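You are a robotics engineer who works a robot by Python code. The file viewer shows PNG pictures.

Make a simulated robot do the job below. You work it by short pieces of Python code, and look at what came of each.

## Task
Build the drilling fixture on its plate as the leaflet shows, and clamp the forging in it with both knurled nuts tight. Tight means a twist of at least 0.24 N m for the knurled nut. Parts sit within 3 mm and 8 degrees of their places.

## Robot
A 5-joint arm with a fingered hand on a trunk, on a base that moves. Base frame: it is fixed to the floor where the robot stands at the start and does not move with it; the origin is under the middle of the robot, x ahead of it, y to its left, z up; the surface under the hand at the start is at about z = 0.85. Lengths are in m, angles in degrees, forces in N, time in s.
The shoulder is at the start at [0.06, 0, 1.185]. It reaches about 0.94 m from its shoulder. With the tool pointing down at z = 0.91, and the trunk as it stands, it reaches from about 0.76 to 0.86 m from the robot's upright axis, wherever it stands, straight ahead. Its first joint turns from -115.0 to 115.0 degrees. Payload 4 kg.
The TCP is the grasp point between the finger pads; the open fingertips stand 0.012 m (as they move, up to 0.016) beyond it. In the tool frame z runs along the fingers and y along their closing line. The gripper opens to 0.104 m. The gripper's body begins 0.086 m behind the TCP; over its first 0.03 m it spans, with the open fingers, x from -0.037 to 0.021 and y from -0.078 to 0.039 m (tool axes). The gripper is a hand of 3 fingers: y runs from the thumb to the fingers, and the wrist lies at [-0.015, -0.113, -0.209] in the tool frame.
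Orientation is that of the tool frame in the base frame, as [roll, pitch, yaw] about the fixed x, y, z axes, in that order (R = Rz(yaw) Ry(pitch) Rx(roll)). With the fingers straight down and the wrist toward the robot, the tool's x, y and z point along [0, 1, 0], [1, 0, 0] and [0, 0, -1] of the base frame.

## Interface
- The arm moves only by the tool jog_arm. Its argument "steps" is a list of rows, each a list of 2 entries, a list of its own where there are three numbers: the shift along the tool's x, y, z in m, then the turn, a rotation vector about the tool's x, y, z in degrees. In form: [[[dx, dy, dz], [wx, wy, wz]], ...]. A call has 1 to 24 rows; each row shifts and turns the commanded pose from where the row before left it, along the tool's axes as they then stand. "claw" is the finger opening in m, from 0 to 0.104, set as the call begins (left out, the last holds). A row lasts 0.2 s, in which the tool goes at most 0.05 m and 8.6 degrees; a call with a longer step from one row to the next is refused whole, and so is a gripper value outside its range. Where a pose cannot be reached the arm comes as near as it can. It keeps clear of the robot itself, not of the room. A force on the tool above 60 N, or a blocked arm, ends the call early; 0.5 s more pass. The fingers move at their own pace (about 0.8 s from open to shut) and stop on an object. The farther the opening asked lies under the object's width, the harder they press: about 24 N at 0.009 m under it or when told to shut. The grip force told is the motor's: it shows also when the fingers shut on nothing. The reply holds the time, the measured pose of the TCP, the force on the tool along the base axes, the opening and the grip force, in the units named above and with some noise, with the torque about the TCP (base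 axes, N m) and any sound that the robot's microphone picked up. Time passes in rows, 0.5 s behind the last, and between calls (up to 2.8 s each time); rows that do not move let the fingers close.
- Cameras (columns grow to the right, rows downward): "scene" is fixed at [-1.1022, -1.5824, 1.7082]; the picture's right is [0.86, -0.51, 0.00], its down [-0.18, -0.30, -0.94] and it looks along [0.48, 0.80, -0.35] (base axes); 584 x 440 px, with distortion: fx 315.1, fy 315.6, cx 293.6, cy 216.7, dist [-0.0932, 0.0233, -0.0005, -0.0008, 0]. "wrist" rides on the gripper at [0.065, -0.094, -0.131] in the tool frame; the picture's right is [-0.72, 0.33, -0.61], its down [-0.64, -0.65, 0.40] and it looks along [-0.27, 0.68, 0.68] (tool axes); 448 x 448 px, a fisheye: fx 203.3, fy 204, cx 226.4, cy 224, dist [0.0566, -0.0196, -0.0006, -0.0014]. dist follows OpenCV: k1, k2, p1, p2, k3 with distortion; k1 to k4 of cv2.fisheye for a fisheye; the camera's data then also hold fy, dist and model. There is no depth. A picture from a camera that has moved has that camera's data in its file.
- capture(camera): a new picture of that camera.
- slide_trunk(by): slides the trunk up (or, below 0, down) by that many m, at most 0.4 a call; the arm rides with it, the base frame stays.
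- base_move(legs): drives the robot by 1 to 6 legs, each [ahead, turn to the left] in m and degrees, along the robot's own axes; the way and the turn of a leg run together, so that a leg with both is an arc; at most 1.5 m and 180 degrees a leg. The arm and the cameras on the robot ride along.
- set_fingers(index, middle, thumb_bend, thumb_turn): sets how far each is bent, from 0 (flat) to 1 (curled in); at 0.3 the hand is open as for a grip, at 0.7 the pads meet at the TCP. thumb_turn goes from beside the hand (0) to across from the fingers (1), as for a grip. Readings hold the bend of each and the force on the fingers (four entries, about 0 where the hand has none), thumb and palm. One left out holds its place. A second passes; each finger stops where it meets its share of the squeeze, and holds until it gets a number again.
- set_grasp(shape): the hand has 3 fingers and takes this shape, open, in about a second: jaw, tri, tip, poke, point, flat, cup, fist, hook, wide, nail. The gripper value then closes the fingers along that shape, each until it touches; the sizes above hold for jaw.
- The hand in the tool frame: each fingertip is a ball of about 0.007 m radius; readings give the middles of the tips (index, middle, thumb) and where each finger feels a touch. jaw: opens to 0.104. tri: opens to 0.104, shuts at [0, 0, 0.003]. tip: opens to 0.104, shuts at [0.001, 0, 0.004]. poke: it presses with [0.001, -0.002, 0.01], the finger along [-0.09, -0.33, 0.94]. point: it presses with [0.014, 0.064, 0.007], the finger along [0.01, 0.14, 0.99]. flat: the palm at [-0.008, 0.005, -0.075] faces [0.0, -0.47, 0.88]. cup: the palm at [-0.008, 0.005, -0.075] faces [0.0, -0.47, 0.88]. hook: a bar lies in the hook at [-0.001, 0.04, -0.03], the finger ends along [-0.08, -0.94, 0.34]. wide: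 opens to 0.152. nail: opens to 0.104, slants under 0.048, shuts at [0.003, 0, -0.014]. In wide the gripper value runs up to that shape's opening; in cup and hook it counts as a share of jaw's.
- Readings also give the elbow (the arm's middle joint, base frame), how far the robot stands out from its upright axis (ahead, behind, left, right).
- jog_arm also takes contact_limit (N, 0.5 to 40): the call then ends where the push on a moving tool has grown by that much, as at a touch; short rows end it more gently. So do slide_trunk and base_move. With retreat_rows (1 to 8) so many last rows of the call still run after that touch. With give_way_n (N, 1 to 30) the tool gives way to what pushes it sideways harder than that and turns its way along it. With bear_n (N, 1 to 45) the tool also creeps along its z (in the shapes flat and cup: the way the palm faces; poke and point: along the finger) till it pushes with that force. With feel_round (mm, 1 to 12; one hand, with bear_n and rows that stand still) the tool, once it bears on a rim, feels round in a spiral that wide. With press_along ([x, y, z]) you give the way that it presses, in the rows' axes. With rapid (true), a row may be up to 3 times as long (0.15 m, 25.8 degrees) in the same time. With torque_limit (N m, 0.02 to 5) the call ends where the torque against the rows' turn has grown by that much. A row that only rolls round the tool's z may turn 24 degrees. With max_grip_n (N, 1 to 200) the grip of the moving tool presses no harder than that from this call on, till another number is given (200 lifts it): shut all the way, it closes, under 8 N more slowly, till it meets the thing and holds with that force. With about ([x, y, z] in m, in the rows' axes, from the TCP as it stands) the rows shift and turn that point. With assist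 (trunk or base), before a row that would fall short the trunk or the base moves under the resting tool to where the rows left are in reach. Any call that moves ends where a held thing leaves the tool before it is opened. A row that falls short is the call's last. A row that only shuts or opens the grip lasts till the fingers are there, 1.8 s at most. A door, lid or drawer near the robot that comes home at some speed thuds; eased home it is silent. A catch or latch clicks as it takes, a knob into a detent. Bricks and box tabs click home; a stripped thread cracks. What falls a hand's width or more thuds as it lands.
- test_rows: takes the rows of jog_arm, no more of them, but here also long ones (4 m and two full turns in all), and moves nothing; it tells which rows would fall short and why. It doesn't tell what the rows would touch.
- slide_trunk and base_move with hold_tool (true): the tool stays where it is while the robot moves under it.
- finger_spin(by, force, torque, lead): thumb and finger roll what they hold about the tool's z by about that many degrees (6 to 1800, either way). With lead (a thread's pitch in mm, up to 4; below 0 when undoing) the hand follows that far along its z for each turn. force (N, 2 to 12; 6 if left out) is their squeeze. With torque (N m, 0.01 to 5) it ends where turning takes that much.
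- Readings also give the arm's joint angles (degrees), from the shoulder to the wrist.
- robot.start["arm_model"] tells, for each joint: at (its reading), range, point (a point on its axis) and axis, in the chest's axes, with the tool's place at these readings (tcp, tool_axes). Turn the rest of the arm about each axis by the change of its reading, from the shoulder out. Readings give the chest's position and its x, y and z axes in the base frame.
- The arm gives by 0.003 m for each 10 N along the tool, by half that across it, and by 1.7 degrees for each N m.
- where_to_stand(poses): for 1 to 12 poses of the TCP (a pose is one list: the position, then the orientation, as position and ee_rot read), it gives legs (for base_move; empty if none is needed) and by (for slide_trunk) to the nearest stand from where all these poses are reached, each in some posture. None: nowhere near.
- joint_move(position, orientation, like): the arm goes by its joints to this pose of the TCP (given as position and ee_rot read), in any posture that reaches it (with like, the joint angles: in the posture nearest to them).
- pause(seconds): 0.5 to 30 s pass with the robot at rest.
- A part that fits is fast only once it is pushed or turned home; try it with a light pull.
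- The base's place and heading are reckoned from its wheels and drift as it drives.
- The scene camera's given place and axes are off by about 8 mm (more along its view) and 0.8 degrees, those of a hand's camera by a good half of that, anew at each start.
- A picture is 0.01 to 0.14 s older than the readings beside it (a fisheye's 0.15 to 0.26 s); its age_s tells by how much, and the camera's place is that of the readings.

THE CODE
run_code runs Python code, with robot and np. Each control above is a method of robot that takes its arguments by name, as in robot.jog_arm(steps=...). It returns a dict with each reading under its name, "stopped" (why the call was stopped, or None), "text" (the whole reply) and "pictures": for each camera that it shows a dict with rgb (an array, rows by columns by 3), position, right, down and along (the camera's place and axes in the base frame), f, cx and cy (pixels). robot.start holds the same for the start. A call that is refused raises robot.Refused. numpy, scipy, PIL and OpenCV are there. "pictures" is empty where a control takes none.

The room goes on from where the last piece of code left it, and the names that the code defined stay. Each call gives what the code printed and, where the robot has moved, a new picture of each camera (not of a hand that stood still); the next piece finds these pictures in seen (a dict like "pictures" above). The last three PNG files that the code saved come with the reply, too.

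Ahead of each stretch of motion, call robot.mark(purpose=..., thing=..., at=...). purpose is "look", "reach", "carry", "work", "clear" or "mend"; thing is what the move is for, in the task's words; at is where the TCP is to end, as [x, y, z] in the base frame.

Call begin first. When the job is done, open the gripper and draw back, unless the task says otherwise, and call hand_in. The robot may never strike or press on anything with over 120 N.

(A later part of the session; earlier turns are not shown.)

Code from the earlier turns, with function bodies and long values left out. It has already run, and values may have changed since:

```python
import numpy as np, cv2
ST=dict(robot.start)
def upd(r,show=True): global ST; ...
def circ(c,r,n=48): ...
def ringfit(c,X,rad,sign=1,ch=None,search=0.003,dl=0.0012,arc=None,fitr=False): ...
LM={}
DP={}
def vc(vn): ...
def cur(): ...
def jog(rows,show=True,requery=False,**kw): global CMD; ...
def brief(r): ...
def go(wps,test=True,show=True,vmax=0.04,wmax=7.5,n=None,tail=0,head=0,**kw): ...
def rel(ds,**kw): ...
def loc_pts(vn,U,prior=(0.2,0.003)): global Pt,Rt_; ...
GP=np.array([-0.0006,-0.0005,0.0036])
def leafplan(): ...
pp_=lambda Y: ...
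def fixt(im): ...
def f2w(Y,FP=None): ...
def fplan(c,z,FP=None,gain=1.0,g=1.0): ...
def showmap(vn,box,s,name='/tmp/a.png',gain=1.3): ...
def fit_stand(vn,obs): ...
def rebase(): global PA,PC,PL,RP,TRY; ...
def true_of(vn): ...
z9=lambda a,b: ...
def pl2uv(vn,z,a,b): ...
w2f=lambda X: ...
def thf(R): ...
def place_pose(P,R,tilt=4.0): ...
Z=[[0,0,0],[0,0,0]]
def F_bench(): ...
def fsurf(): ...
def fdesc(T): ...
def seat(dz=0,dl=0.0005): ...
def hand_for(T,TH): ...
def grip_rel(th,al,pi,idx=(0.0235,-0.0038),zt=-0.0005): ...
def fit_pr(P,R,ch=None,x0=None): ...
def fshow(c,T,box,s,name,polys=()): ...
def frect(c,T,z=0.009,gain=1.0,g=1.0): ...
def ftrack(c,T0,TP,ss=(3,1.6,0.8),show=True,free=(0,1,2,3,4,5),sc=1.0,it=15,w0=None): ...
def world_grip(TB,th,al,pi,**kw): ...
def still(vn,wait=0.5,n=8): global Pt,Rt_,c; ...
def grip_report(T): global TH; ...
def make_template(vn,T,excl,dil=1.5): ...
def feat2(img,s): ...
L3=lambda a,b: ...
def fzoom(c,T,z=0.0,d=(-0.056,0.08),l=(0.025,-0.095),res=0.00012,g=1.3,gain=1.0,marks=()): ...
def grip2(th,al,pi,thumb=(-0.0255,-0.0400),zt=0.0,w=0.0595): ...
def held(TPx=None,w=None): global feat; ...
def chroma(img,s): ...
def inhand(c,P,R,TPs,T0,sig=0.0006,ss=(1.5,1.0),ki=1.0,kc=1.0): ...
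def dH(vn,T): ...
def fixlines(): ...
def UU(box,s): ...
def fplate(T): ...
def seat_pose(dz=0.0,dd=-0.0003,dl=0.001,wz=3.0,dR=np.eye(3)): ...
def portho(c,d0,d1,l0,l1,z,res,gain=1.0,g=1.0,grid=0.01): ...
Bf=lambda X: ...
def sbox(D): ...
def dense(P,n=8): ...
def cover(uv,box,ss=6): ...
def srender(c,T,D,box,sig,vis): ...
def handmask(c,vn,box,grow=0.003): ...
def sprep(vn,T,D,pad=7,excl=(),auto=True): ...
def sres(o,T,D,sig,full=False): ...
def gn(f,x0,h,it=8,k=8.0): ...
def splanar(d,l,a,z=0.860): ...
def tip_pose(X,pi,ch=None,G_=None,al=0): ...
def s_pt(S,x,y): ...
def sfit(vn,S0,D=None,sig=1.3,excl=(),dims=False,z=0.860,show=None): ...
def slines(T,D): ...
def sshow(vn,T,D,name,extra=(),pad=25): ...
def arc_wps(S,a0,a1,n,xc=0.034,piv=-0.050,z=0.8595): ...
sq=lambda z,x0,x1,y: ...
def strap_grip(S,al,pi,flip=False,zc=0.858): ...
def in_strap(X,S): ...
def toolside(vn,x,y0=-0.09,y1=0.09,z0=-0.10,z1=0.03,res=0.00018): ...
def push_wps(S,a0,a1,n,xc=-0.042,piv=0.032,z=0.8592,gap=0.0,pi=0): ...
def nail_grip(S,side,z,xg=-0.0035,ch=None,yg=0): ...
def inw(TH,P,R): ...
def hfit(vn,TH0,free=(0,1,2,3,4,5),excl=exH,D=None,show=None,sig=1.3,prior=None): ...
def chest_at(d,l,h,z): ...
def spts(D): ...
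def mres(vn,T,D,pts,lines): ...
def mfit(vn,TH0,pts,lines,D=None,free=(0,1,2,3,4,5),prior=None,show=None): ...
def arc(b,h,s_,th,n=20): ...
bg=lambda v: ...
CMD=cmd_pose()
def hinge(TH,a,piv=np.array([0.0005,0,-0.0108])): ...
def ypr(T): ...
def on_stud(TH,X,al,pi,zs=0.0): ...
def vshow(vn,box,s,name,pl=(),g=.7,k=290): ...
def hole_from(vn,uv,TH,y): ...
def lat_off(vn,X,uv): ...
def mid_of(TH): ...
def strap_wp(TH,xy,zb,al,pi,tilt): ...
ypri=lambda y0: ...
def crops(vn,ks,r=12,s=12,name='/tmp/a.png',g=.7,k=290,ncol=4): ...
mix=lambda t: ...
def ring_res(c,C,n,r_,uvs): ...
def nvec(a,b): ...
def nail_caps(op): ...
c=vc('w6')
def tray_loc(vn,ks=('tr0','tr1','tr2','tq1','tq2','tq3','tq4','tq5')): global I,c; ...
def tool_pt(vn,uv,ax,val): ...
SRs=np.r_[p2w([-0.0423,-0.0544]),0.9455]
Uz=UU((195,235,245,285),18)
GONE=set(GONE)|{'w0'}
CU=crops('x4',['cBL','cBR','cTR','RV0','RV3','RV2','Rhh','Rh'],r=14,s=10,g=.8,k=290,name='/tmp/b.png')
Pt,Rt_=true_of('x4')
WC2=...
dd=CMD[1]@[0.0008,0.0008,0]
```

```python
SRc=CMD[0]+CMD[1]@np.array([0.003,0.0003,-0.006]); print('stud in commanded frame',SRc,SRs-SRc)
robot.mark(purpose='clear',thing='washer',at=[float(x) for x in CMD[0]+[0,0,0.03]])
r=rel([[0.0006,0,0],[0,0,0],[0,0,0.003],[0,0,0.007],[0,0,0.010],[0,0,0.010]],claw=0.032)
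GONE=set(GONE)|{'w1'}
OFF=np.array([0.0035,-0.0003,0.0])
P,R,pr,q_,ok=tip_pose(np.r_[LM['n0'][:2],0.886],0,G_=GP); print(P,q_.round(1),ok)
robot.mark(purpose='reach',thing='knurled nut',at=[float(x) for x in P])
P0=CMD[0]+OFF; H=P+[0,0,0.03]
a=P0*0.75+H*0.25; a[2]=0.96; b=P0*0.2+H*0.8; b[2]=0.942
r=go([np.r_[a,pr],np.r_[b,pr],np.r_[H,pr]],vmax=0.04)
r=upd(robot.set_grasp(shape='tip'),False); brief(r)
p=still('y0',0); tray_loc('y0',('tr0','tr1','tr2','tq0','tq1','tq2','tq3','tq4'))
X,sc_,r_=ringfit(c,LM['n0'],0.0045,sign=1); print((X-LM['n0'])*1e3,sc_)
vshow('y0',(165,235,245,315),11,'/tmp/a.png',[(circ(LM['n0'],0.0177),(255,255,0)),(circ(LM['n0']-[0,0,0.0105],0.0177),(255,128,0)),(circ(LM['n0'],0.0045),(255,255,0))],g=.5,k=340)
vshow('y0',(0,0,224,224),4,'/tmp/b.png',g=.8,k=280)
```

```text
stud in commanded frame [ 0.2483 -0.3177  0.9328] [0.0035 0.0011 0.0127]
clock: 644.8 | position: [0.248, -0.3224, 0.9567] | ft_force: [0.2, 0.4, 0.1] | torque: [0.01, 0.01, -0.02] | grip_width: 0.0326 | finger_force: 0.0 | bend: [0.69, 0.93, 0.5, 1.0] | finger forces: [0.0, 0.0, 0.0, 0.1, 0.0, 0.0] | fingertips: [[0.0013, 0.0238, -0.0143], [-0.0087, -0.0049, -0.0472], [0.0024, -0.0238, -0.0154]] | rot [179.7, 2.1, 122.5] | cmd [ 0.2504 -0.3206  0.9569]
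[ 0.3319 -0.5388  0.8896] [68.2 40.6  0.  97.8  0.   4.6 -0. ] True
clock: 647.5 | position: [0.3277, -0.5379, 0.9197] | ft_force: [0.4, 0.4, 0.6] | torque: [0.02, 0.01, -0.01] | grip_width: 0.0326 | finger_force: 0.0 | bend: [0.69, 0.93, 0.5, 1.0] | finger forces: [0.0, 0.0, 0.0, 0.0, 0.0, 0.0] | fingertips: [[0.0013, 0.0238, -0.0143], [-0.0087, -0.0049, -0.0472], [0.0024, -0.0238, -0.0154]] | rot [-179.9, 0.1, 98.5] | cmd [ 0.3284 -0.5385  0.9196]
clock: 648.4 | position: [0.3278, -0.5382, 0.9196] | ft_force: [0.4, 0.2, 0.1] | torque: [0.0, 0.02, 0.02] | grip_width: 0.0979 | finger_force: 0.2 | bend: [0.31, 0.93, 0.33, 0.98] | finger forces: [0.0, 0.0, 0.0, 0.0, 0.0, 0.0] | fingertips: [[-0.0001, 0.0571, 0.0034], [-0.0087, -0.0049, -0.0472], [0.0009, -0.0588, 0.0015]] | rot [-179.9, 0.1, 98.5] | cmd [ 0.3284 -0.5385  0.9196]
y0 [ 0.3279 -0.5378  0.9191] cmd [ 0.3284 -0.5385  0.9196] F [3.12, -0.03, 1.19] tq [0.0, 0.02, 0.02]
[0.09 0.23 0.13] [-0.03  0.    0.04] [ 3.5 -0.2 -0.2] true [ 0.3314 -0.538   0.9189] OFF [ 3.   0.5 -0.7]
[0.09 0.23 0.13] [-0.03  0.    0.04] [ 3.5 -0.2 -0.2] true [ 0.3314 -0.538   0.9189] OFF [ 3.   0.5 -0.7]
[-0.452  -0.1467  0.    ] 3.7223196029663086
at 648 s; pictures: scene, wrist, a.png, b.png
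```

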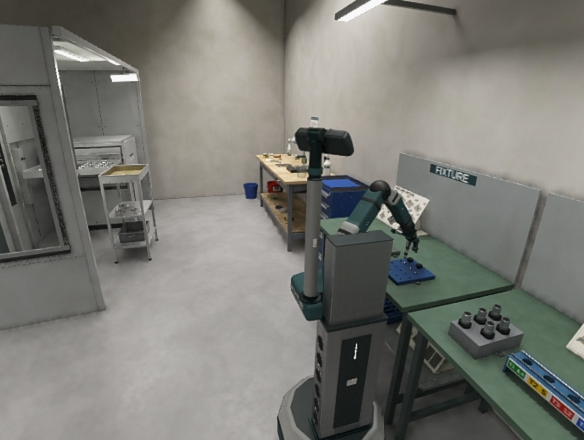

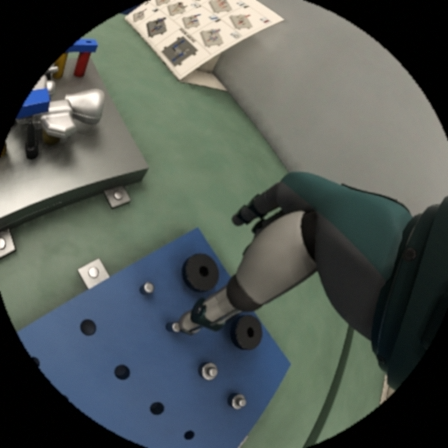

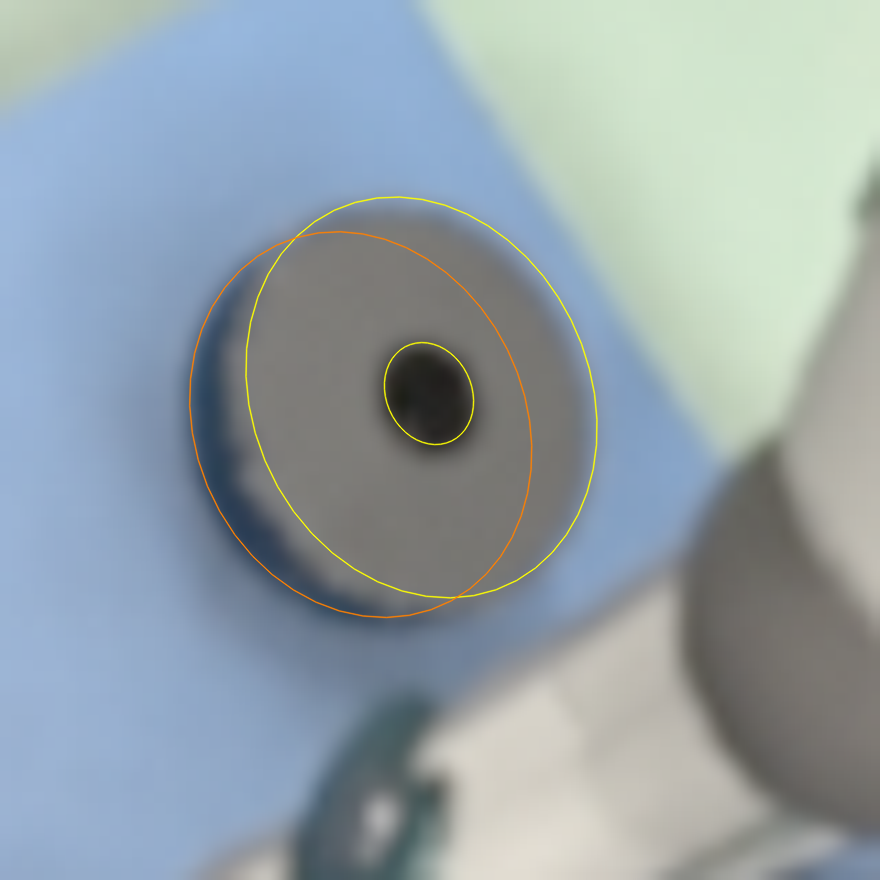

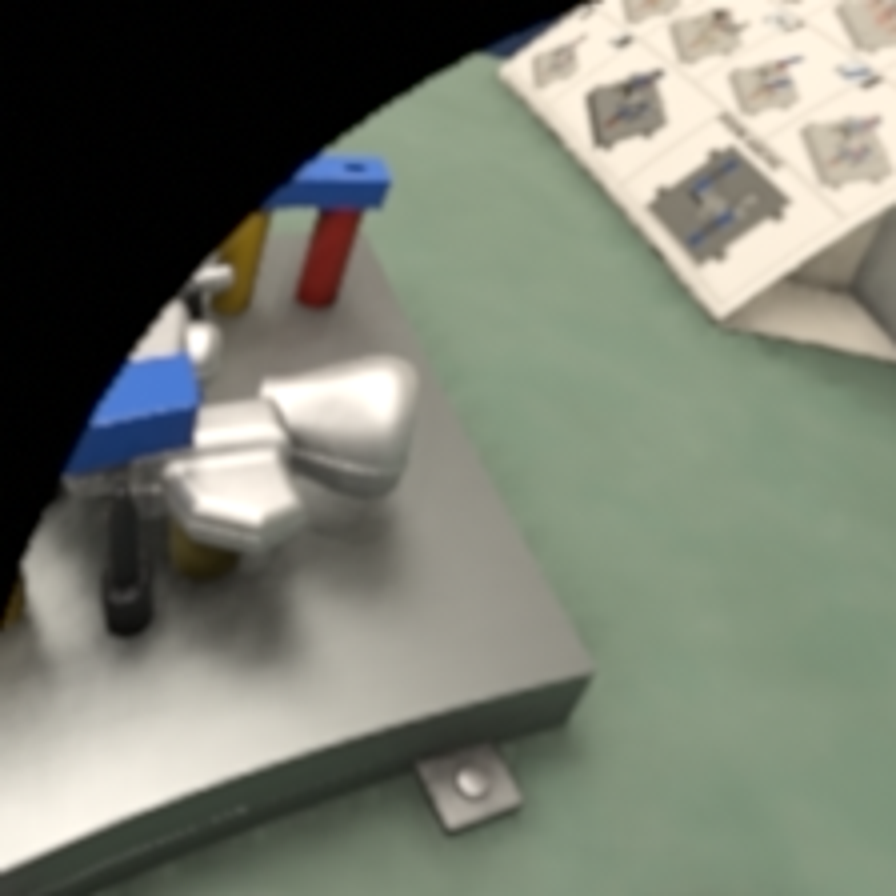

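```python
OFF=np.array([0.0032,0.0003,-0.0005])
P,R,pr,q_,ok=tip_pose(np.r_[LM['n0'][:2]+[-0.0003,-0.0001],0.8858],0,G_=np.array([0.0,-0.0008,0.0034]))
r=go([np.r_[P+[0,0,0.016],pr]],vmax=0.0035,claw=0.046,max_grip_n=20)
r=go([np.r_[P,pr]],vmax=0.003,contact_limit=3,tail=2)
p=still('y1',0); tray_loc('y1',('tr0','tr1','tr2'))
X,sc_,r_=ringfit(c,LM['n0'],0.0045,sign=1); print((X-LM['n0'])*1e3,sc_)
tp=Pt+np.array(ST['fingertips'])@Rt_.T; print(ST['fingertips'],((tp-X)@Rt_*1e3).round(1), tp[:,2])
vshow('y1',(180,215,270,315),9,'/tmp/a.png',[(circ(X,0.0177),(255,255,0)),(circ(X-[0,0,0.0105],0.0177),(255,128,0)),(circ(X,0.0045),(255,255,0))]+[(circ(t,0.007),(255,0,0)) for t in tp[[0,2]]],g=.5,k=340)
```

```text
clock: 649.7 | position: [0.3294, -0.5399, 0.9072] | ft_force: [0.3, 0.0, 0.1] | torque: [0.02, 0.01, 0.02] | grip_width: 0.0455 | finger_force: 0.1 | bend: [0.57, 0.94, 0.51, 1.0] | finger forces: [0.0, 0.1, 0.1, 0.1, 0.1, 0.0] | fingertips: [[0.0006, 0.0239, 0.0029], [-0.0086, -0.0034, -0.0478], [0.0004, -0.0309, 0.003]] | rot [-179.9, 0.2, 98.4] | cmd [ 0.3288 -0.5398  0.9057]
clock: 651.4 | position: [0.3291, -0.5394, 0.8905] | ft_force: [-1.0, -0.2, -0.1] | mean force: [0.39, 0.25, 0.29] | torque: [0.0, -0.02, 0.05] | grip_width: 0.045 | finger_force: 0.1 | bend: [0.52, 0.93, 0.53, 1.0] | finger forces: [0.0, 0.1, 0.0, 0.0, 0.0, 0.0] | fingertips: [[0.0002, 0.0287, 0.0043], [-0.0086, -0.004, -0.0467], [0.0001, -0.0312, 0.0032]] | rot [-179.9, 0.2, 98.4] | cmd [ 0.3288 -0.5398  0.8897]
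y1 [ 0.3289 -0.5408  0.8897] cmd [ 0.3288 -0.5398  0.8897] F [0.39, 0.25, 0.29] tq [0.0, -0.02, 0.05]
[0.17 0.74 0.23] [-0.07  0.01 -0.05] [ 3.5  0.6 -1.2] true [ 0.3325 -0.5402  0.8886] OFF [ 3.7 -0.4 -1.1]
[0.19 0.85 0.25] [-0.07  0.01 -0.07] [ 3.5  0.4 -1.4] true [ 0.3325 -0.5404  0.8883] OFF [ 3.7 -0.6 -1.4]
[-1.8472 -0.4058  0.    ] 3.3187263011932373
[[0.0002, 0.0287, 0.0043], [-0.0086, -0.004, -0.0467], [0.0001, -0.0312, 0.0032]] [[ -0.7  31.4   7.1]
 [ -9.5  -1.3 -43.9]
 [ -0.8 -28.5   6. ]] [0.8839 0.9351 0.8852]
at 651 s; pictures: scene, wrist, a.png
```

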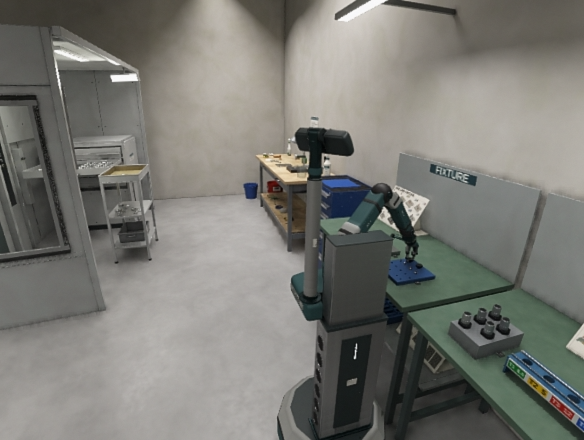

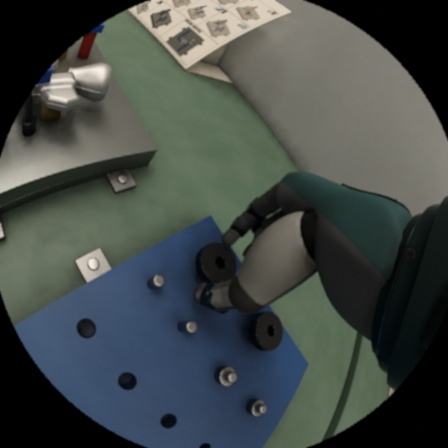

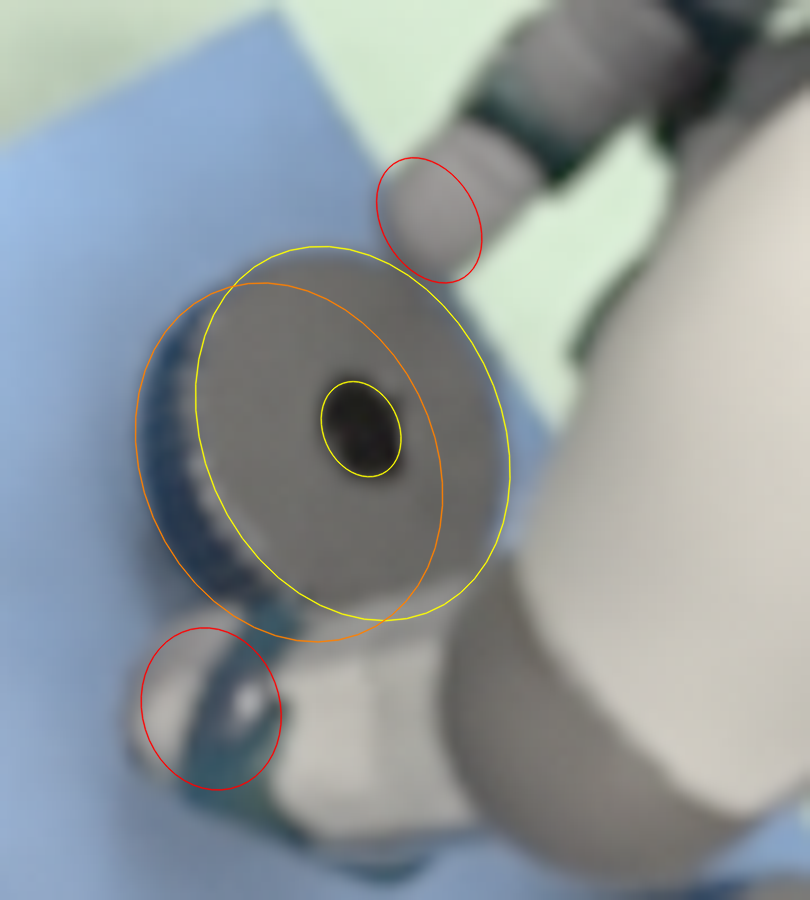

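```python
d=CMD[1]@[0.0004,-0.0004,0]+[0,0,0.0003]
r=rel([d]+[[0,0,0]]*4,claw=0.0,max_grip_n=8)
if ST['finger_force']<6: r=jog([Z]*3)
print(ST['fingertips'],ST['finger forces'],ST.get('touch'))
t=r.get('touch'); ok_=t and t[0] and t[2] and 0.032<t[0][1]-t[2][1]<0.039
if ok_:
    robot.mark(purpose='carry',thing='knurled nut',at=[float(x) for x in SRs+[0,0,0.012]])
    r=rel([[0,0,dz] for dz in(0.001,0.002,0.003,0.004,0.006,0.007,0.005,0.002,0,0)],contact_limit=7)
p=still('y2',0); print(ST['fingertips'],ST['finger forces'],ST.get('touch'))
bx=(185,225,255,300); s=12
vshow('y2',bx,s,'/tmp/a.png',g=.5,k=340)
```

```text
clock: 652.9 | position: [0.329, -0.5374, 0.8897] | ft_force: [-0.8, 0.4, 1.2] | mean force: [-0.01, 0.17, -0.34] | torque: [-0.01, 0.0, 0.0] | grip_width: 0.0298 | finger_force: 7.9 | bend: [0.59, 0.96, 0.57, 1.0] | finger forces: [6.9, 0.0, 0.0, 0.1, 7.2, 0.0] | fingertips: [[-0.0001, 0.0208, 0.0039], [-0.0088, -0.0036, -0.0516], [0.0006, -0.0243, 0.0028]] | touch: [[0.0006, 0.0165, 0.0035], -, [-0.0006, -0.0176, 0.0026]] | rot [-179.9, 0.1, 98.4] | cmd [ 0.3283 -0.5395  0.89  ]
[[-0.0001, 0.0208, 0.0039], [-0.0088, -0.0036, -0.0516], [0.0006, -0.0243, 0.0028]] [6.9, 0.0, 0.0, 0.1, 7.2, 0.0] [[0.0006, 0.0165, 0.0035], None, [-0.0006, -0.0176, 0.0026]]
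clock: 655.1 | position: [0.3264, -0.5391, 0.9205] | ft_force: [0.0, 0.4, -0.7] | mean force: [0.17, 0.36, -0.95] | torque: [-0.02, -0.01, 0.05] | grip_width: 0.0298 | finger_force: 7.9 | bend: [0.59, 1.0, 0.57, 1.0] | finger forces: [6.8, 0.0, 0.0, 0.1, 6.8, 0.0] | fingertips: [[-0.0001, 0.0208, 0.0039], [-0.0082, -0.0036, -0.0585], [0.0006, -0.0243, 0.0028]] | touch: [[0.0, 0.0168, 0.004], -, [-0.0003, -0.018, 0.0036]] | rot [-179.9, 0.1, 98.4] | cmd [ 0.3283 -0.5395  0.92  ]
y2 [ 0.3285 -0.5383  0.9203] cmd [ 0.3283 -0.5395  0.92  ] F [0.17, 0.36, -0.95] tq [-0.02, -0.01, 0.05]
[[-0.0001, 0.0208, 0.0039], [-0.0082, -0.0036, -0.0585], [0.0006, -0.0243, 0.0028]] [6.8, 0.0, 0.0, 0.1, 6.8, 0.0] [[0.0, 0.0168, 0.004], None, [-0.0003, -0.018, 0.0036]]
at 655 s; pictures: scene, wrist, a.png
```

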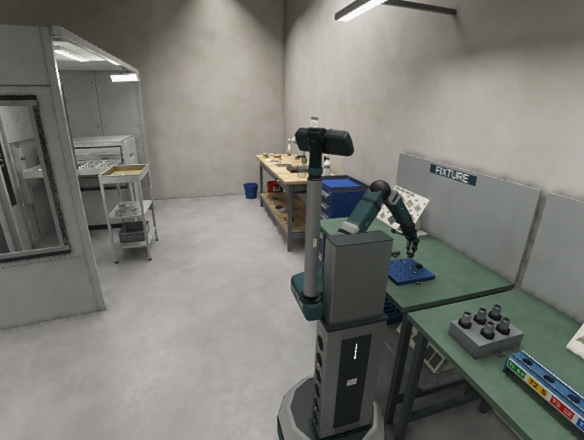

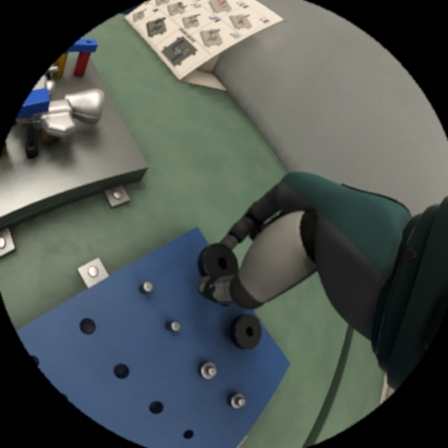

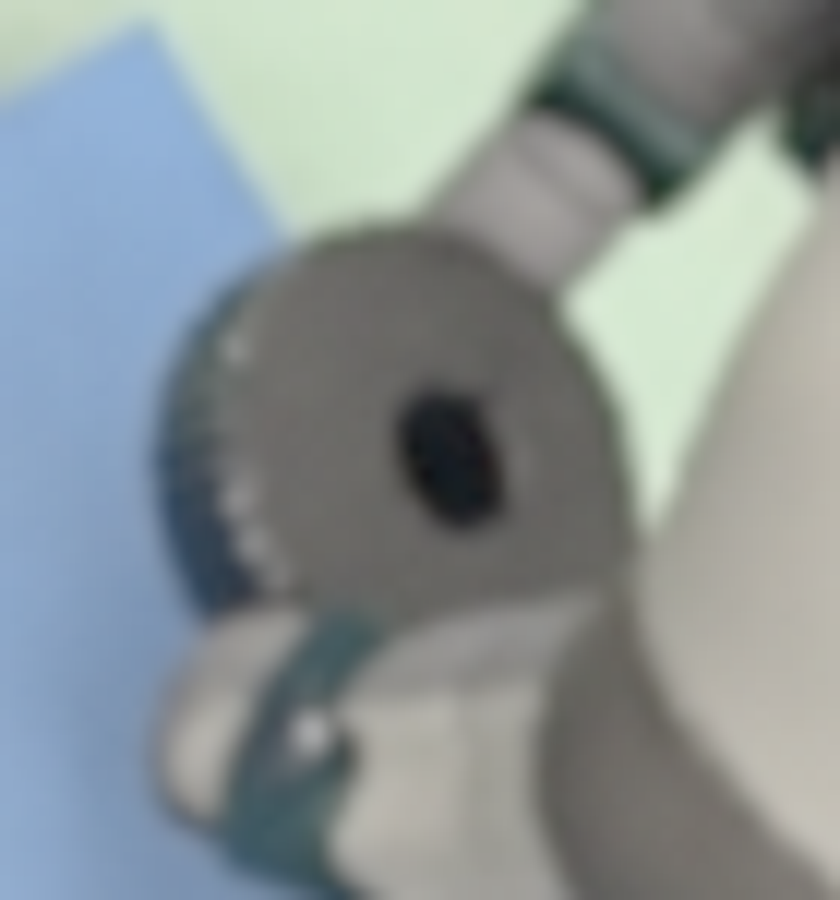

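```python
U=UU(bx,s)
def dark_centroid(vn,uv,rad=9):
    im=vc(vn)['rgbf'].mean(2); u0,v0=np.round(uv).astype(int); W=im[v0-rad:v0+rad+1,u0-rad:u0+rad+1]; yy,xx=np.mgrid[-rad:rad+1,-rad:rad+1]
    m=np.hypot(xx,yy)<=rad; bg=np.percentile(W[m],75); lo=W[m].min(); d=np.clip((bg-W)/(bg-lo)-.3,0,.4)*m
    return np.array([u0+(d*xx).sum()/d.sum(),v0+(d*yy).sum()/d.sum()])
uv=dark_centroid('y2',U(450,460)); print(uv,dark_centroid('y1',(219.6,262.2)))
for y in(-0.0012,-0.0006,0.0): print(tool_pt('y2',uv,1,y))
NT=tool_pt('y2',uv,1,-0.0004)
def nutlines(P,R,NT,ax=np.eye(3)):
    f=lambda r_,z:P+(NT+(circ(np.zeros(3),r_)+[0,0,z])@ax.T)@R.T
    return [(f(0.0163,0),(255,255,0)),(f(0.0175,0.0012),(255,200,0)),(f(0.0175,0.0095),(255,128,0)),(f(0.0045,0),(255,255,0)),(f(0.009,0.0195),(0,255,255))]
vshow('y2',bx,s,'/tmp/a.png',nutlines(Pt,Rt_,NT),g=.5,k=340)
P1_,R1_=true_of('y1'); vshow('y1',bx,s,'/tmp/b.png',nutlines(P1_,R1_,tool_pt('y1',dark_centroid('y1',(219.6,262.2)),2,NT[2])),g=.5,k=340)
```

```text
[222.1081 262.8032] [219.8514 262.2543]
[-0.0017 -0.0012 -0.0021]
[-0.0021 -0.0006 -0.0013]
[-0.0025  0.     -0.0004]
at 655 s; pictures: a.png, b.png
```

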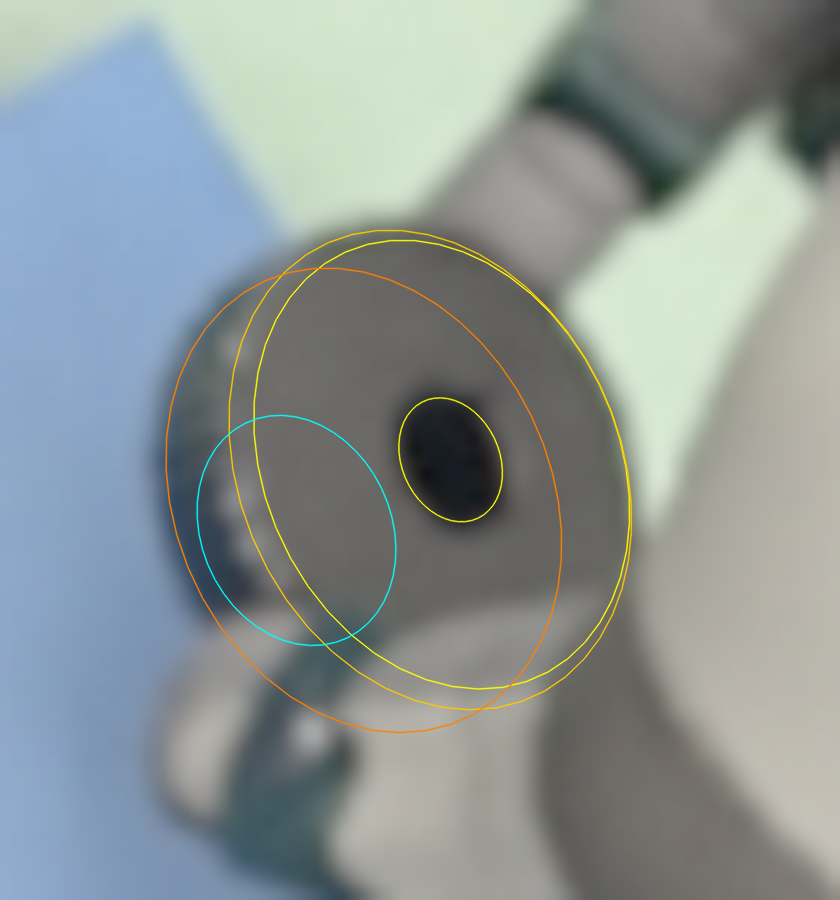

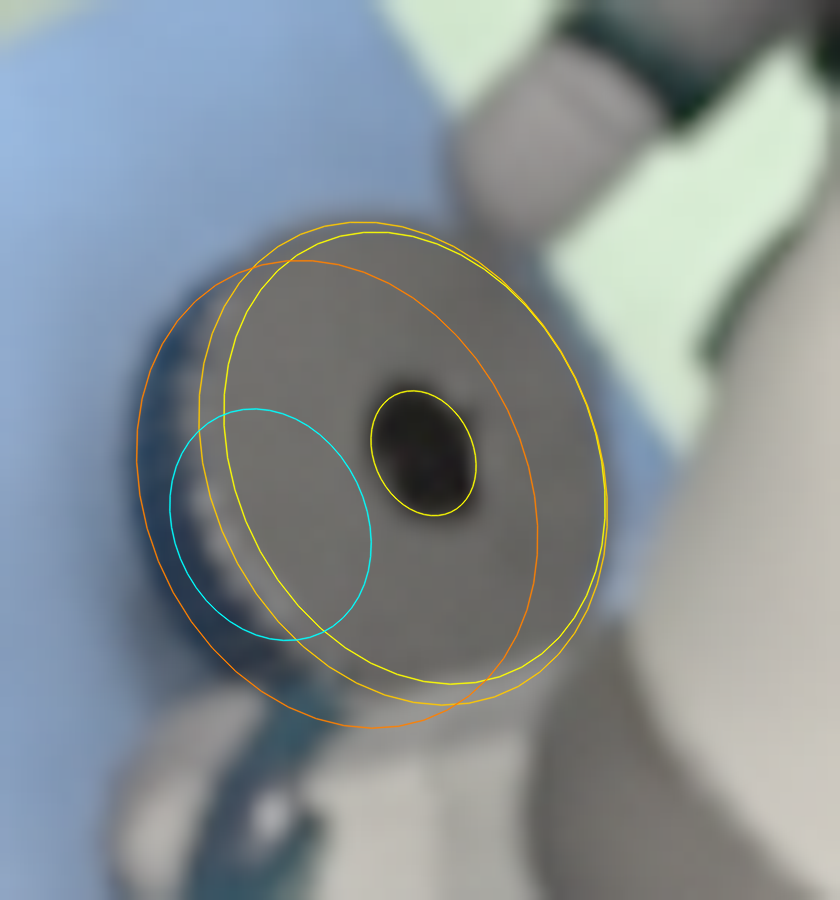

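```python
NT=np.array([-0.002,-0.0006,-0.0013]); NB=NT+[0,0,0.0195]
P0=CMD[0]+OFF; pr0=cur()[2:]
P,R,pr,q_,ok=tip_pose(SRs+[0,0,0.005],0,G_=NB); print(P,q_.round(1),ok)
OFF=np.array([0.0032,0.0010,0.0003])
a=P0*0.88+P*0.12; a[2]=0.952; b=P0*0.55+P*0.45; b[2]=0.977; d=P0*0.12+P*0.88; d[2]=0.980
r=go([np.r_[a,pr0],np.r_[b,pr],np.r_[d,pr],np.r_[P,pr]],vmax=0.03,tail=3)
p=still('y3',0); print(ST['fingertips'],ST['finger forces'],ST.get('touch'))
DP['y3']=DP['x3'].copy()
CU=crops('y3',['cBL','cBR','cTR','RV0','RV3','RV2','Rhh','LV1','LV0','LV3','Lhh','P1t'],r=14,s=10,g=.8,k=290,name='/tmp/b.png')
Pt,Rt_=true_of('y3')
vshow('y3',(160,225,260,305),10,'/tmp/a.png',[(circ(SRs,0.0045),(255,0,255)),(circ(SRs-[0,0,0.0115],0.0045),(255,0,255)),(circ(SRs-[0,0,0.0115],0.012),(255,0,255))]+nutlines(Pt,Rt_,NT),g=.6,k=320)
```

```text
[ 0.2513 -0.3145  0.9687] [46.3 32.8  0.  96.   0.  14.3 -0. ] True
clock: 658.6 | position: [0.2487, -0.3157, 0.9688] | ft_force: [0.1, -0.7, -0.5] | mean force: [-0.01, -0.18, -0.95] | torque: [-0.02, 0.01, 0.04] | grip_width: 0.0298 | finger_force: 8.2 | bend: [0.59, 1.0, 0.57, 1.0] | finger forces: [6.9, 0.1, 0.0, 0.0, 6.8, 0.1] | fingertips: [[-0.0001, 0.0208, 0.0039], [-0.0082, -0.0036, -0.0585], [0.0006, -0.0243, 0.0028]] | touch: [[0.0004, 0.0161, 0.0049], -, [-0.0007, -0.018, 0.0033]] | rot [180.0, 0.1, 120.1] | cmd [ 0.2481 -0.3155  0.9684]
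y3 [ 0.2485 -0.3152  0.9673] cmd [ 0.2481 -0.3155  0.9684] F [-0.01, -0.18, -0.95] tq [-0.02, 0.01, 0.04]
[[-0.0001, 0.0208, 0.0039], [-0.0082, -0.0036, -0.0585], [0.0006, -0.0243, 0.0028]] [6.9, 0.1, 0.0, 0.0, 6.8, 0.1] [[0.0004, 0.0161, 0.0049], None, [-0.0007, -0.018, 0.0033]]
at 659 s; pictures: scene, wrist, b.png, a.png
```

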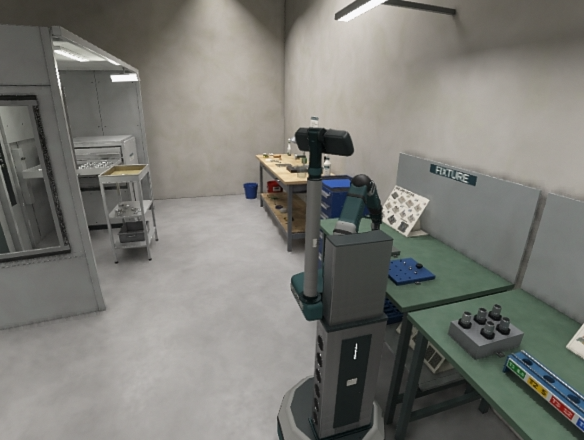

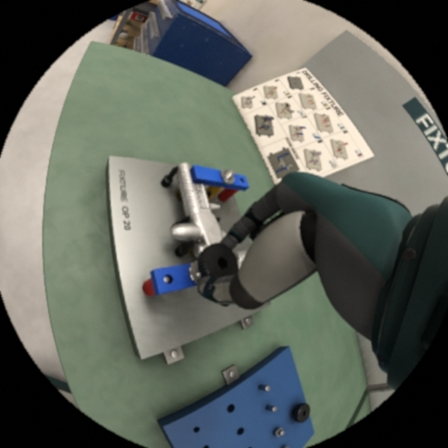

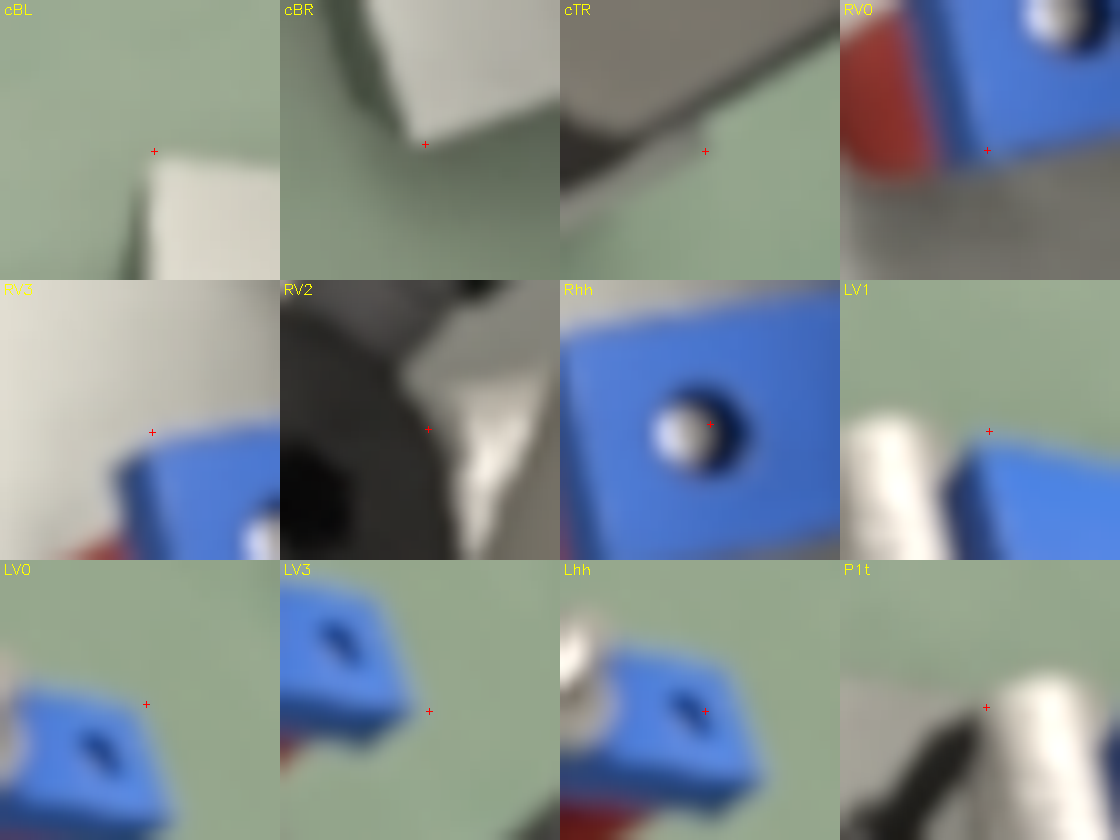

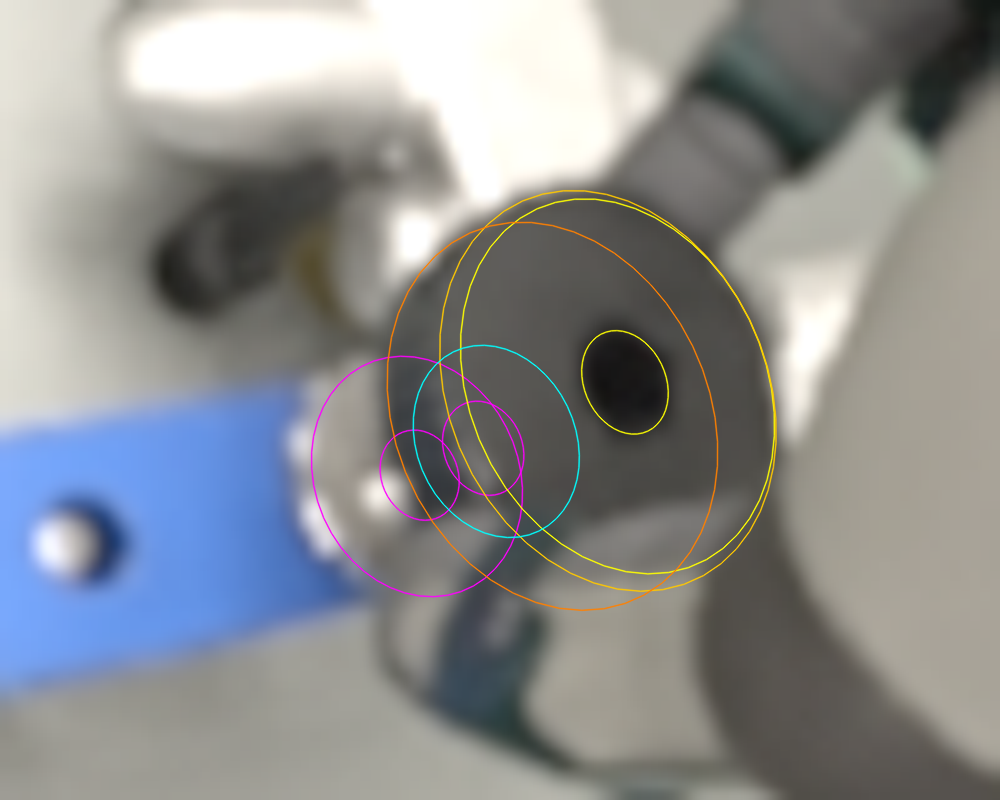

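```python
loc_pts('y3',{'cBL':CU('cBL',149,155),'cBR':CU('cBR',417,149),'RV0':CU('RV0',978,164),'RV3':CU('RV3',142,446),'Rhh':CU('Rhh',703,430),'LV1':CU('LV1',976,440),'LV0':CU('LV0',137,711),'LV3':CU('LV3',415,714),'Lhh':CU('Lhh',693,715)},prior=(0.5,0.004))
uv=dark_centroid('y3',(222.1,262.8)); print(uv)
for y in(-0.0008,0.0004):
    NT=tool_pt('y3',uv,1,y); X=Pt+Rt_@(NT+[0,0,0.0195]); d=SRs-X; print(NT,d*1e3,d@Rt_*1e3)
CU6=crops('x6',['cBL','cBR','RV0','RV3','Rhh','LV1','LV0','LV3','Lhh','SRs','Rh','cTR'],r=14,s=10,g=.8,k=290,name='/tmp/b.png')
vshow('y3',(160,225,260,305),10,'/tmp/a.png',[(circ(SRs,0.0045),(255,0,255)),(circ(SRs-[0,0,0.0115],0.0045),(255,0,255)),(circ(SRs-[0,0,0.0115],0.012),(255,0,255))]+nutlines(Pt,Rt_,NT),g=.6,k=320)
```

```text
[0.67 0.09 0.31 0.22 0.6  0.28 0.28 0.34 0.2 ] [-0.99  0.18 -0.27] [1.8 1.6 2.8] true [ 0.2504 -0.3135  0.9701] OFF [2.2 2.  1.7]
[222.1265 262.5971]
[-0.0018 -0.0008 -0.0018] [ 1.3495 -0.7807 -6.8787] [-1.2643  0.8695  6.8842]
[-0.0026  0.0004 -0.0001] [-0.0839 -0.6518 -5.1986] [-0.459  -0.3306  5.2093]
at 659 s; pictures: b.png, a.png
```

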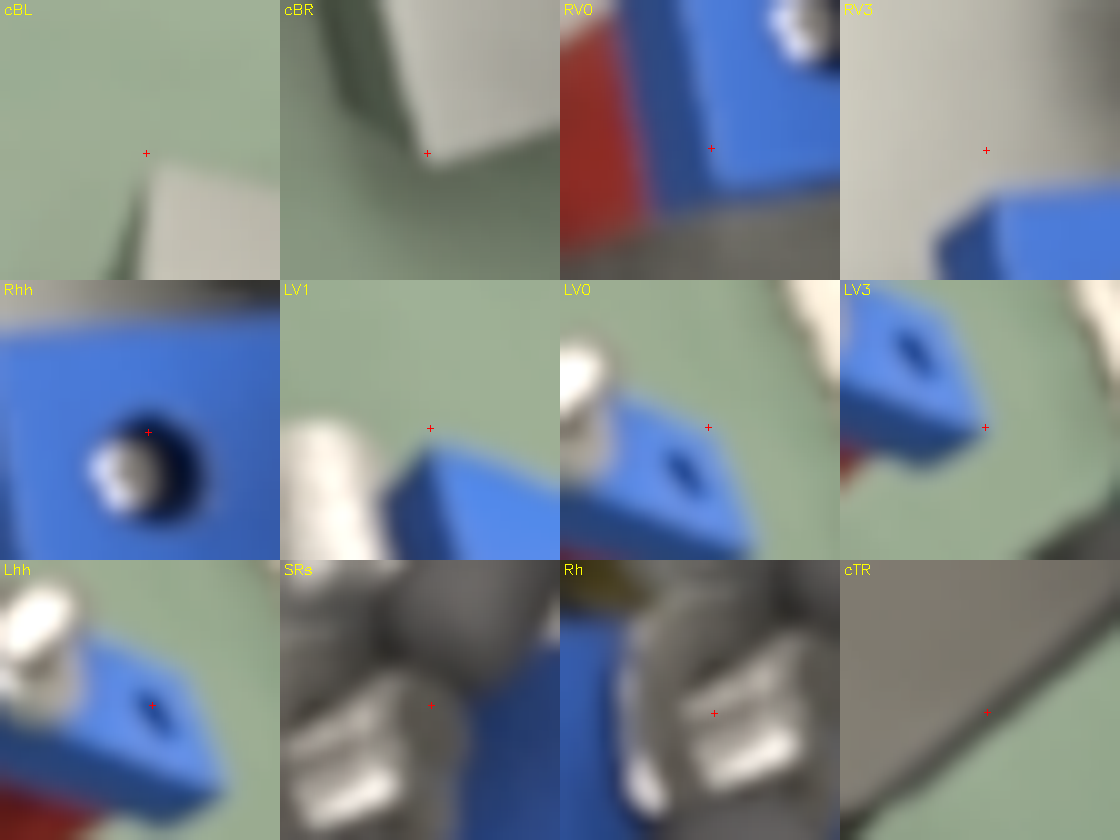

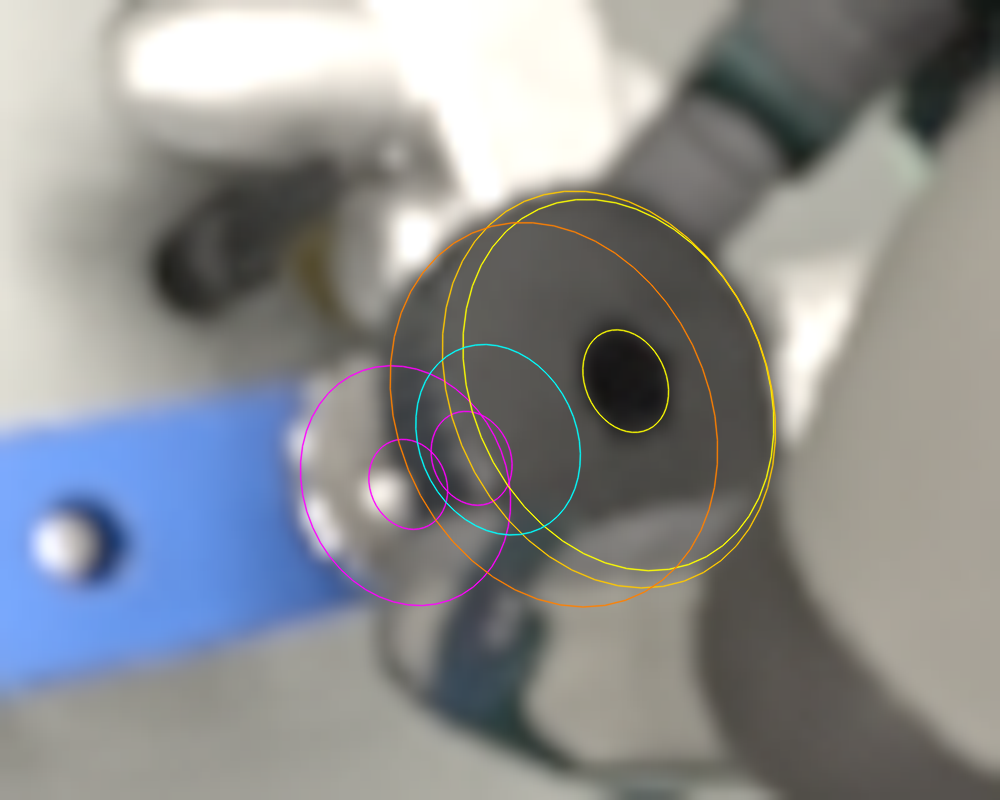

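```python
dd=CMD[1]@[-0.0003,0.0003,0]; dd[2]=0
r=rel([dd+[0,0,-0.0015],[0,0,-0.0015]]+[[0,0,-0.001]]*14,contact_limit=2.5)
p=still('y4',0.6); print(ST['fingertips'],ST['finger forces'],ST.get('touch'))
DP['y4']=DP['y3'].copy(); Pt,Rt_=true_of('y4'); print(Pt, dark_centroid('y4',(222.1,262.8)))
vshow('y4',(160,225,260,305),10,'/tmp/a.png',[(circ(SRs,0.0045),(255,0,255)),(circ(SRs-[0,0,0.0115],0.012),(255,0,255))]+nutlines(Pt,Rt_,NT),g=.6,k=320)
```

```text
clock: 660.9 | position: [0.2485, -0.3159, 0.9595] | ft_force: [-0.3, 0.9, -0.2] | torque: [0.02, 0.0, -0.02] | grip_width: 0.0297 | finger_force: 8.2 | bend: [0.59, 1.0, 0.57, 1.0] | finger forces: [7.1, 0.1, 0.0, 0.0, 7.1, 0.1] | fingertips: [[-0.0001, 0.0208, 0.0039], [-0.0082, -0.0036, -0.0585], [0.0005, -0.0235, 0.0029]] | touch: [[0.0003, 0.0161, 0.0038], -, [0.0001, -0.0191, 0.0033]] | stopped in row 9: the force on the tool changed by as much as was asked; the commanded pose now lies on the row's line, as far along as the tool got | rot [179.9, 0.1, 120.1] | cmd [ 0.2486 -0.3152  0.9611]
y4 [ 0.2495 -0.316   0.9594] cmd [ 0.2486 -0.3152  0.9611] F [-1.64, 1.65, -1.11] tq [0.01, 0.04, -0.01]
[[-0.0001, 0.0208, 0.0039], [-0.0082, -0.0036, -0.0585], [0.0005, -0.0235, 0.0029]] [6.6, 0.0, 0.0, 0.0, 7.5, 0.0] [[0.0004, 0.0158, 0.0036], None, [-0.0004, -0.0182, 0.0031]]
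[ 0.2514 -0.3144  0.9622] [220.8893 262.2551]
at 662 s; pictures: scene, wrist, a.png
```

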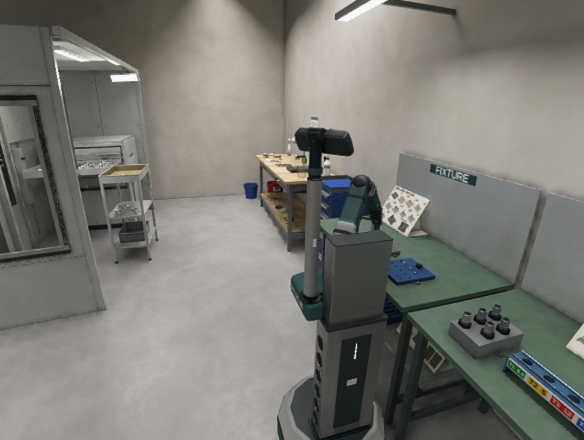

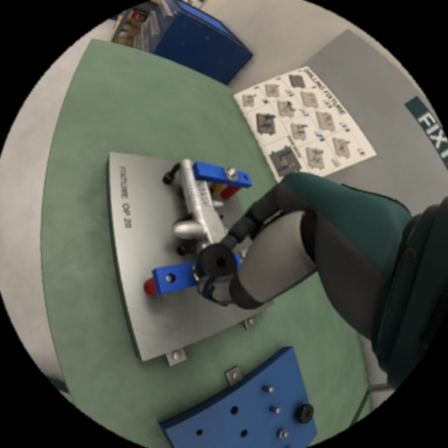

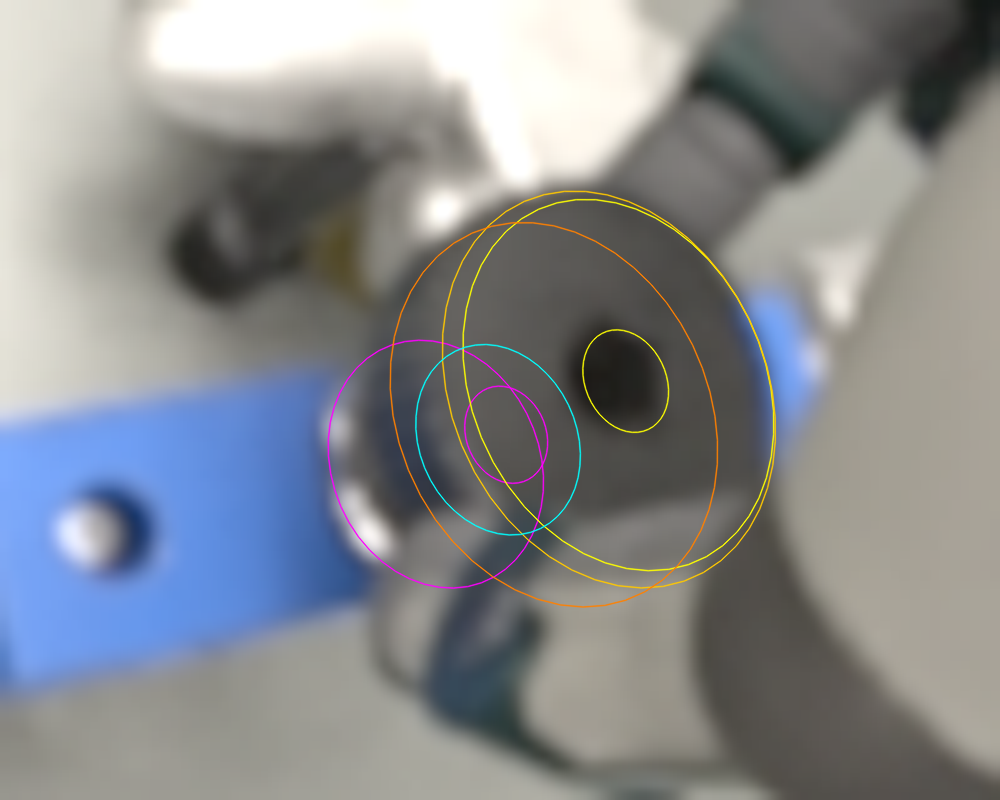

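```python
dd=CMD[1]@[0.0013,-0.0003,0]; dd[2]=0
r=rel([dd*.6,dd*.4+[0,0,-0.0005]]+[[0,0,-0.001]]*12,contact_limit=4)
p=still('y5',0.6); print(ST['fingertips'],ST['finger forces'],ST.get('touch'))
DP['y5']=DP['y3'].copy(); Pt,Rt_=true_of('y5'); print(Pt, dark_centroid('y5',(221.1,262.5)))
vshow('y5',(160,225,260,305),10,'/tmp/a.png',[(circ(SRs,0.0045),(255,0,255)),(circ(SRs-[0,0,0.0115],0.012),(255,0,255))]+nutlines(Pt,Rt_,NT),g=.6,k=320)
```

```text
clock: 663.3 | position: [0.247, -0.3138, 0.9597] | ft_force: [1.3, -0.6, 1.3] | torque: [0.0, -0.03, -0.03] | grip_width: 0.0294 | finger_force: 8.3 | bend: [0.59, 1.0, 0.57, 1.0] | finger forces: [7.7, 0.0, 0.1, 0.0, 6.8, 0.0] | fingertips: [[-0.0001, 0.0208, 0.0039], [-0.0082, -0.0036, -0.0585], [0.0004, -0.0234, 0.0024]] | touch: [[0.0006, 0.0171, 0.0041], -, [-0.0009, -0.0177, 0.0026]] | stopped in row 6: the force on the tool changed by as much as was asked; the commanded pose now lies on the row's line, as far along as the tool got | rot [179.9, 0.0, 120.1] | cmd [ 0.2476 -0.3146  0.9592]
y5 [ 0.2483 -0.3153  0.9592] cmd [ 0.2476 -0.3146  0.9592] F [1.61, -0.32, 0.49] tq [0.01, -0.03, -0.04]
[[-0.0001, 0.0208, 0.0039], [-0.0082, -0.0036, -0.0585], [0.0004, -0.0234, 0.0024]] [8.0, 0.0, 0.0, 0.0, 6.6, 0.1] [[0.0003, 0.0166, 0.0041], None, [-0.0014, -0.0177, 0.0035]]
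[ 0.2501 -0.3136  0.962 ] [222.4022 262.5948]
at 664 s; pictures: scene, wrist, a.png
```

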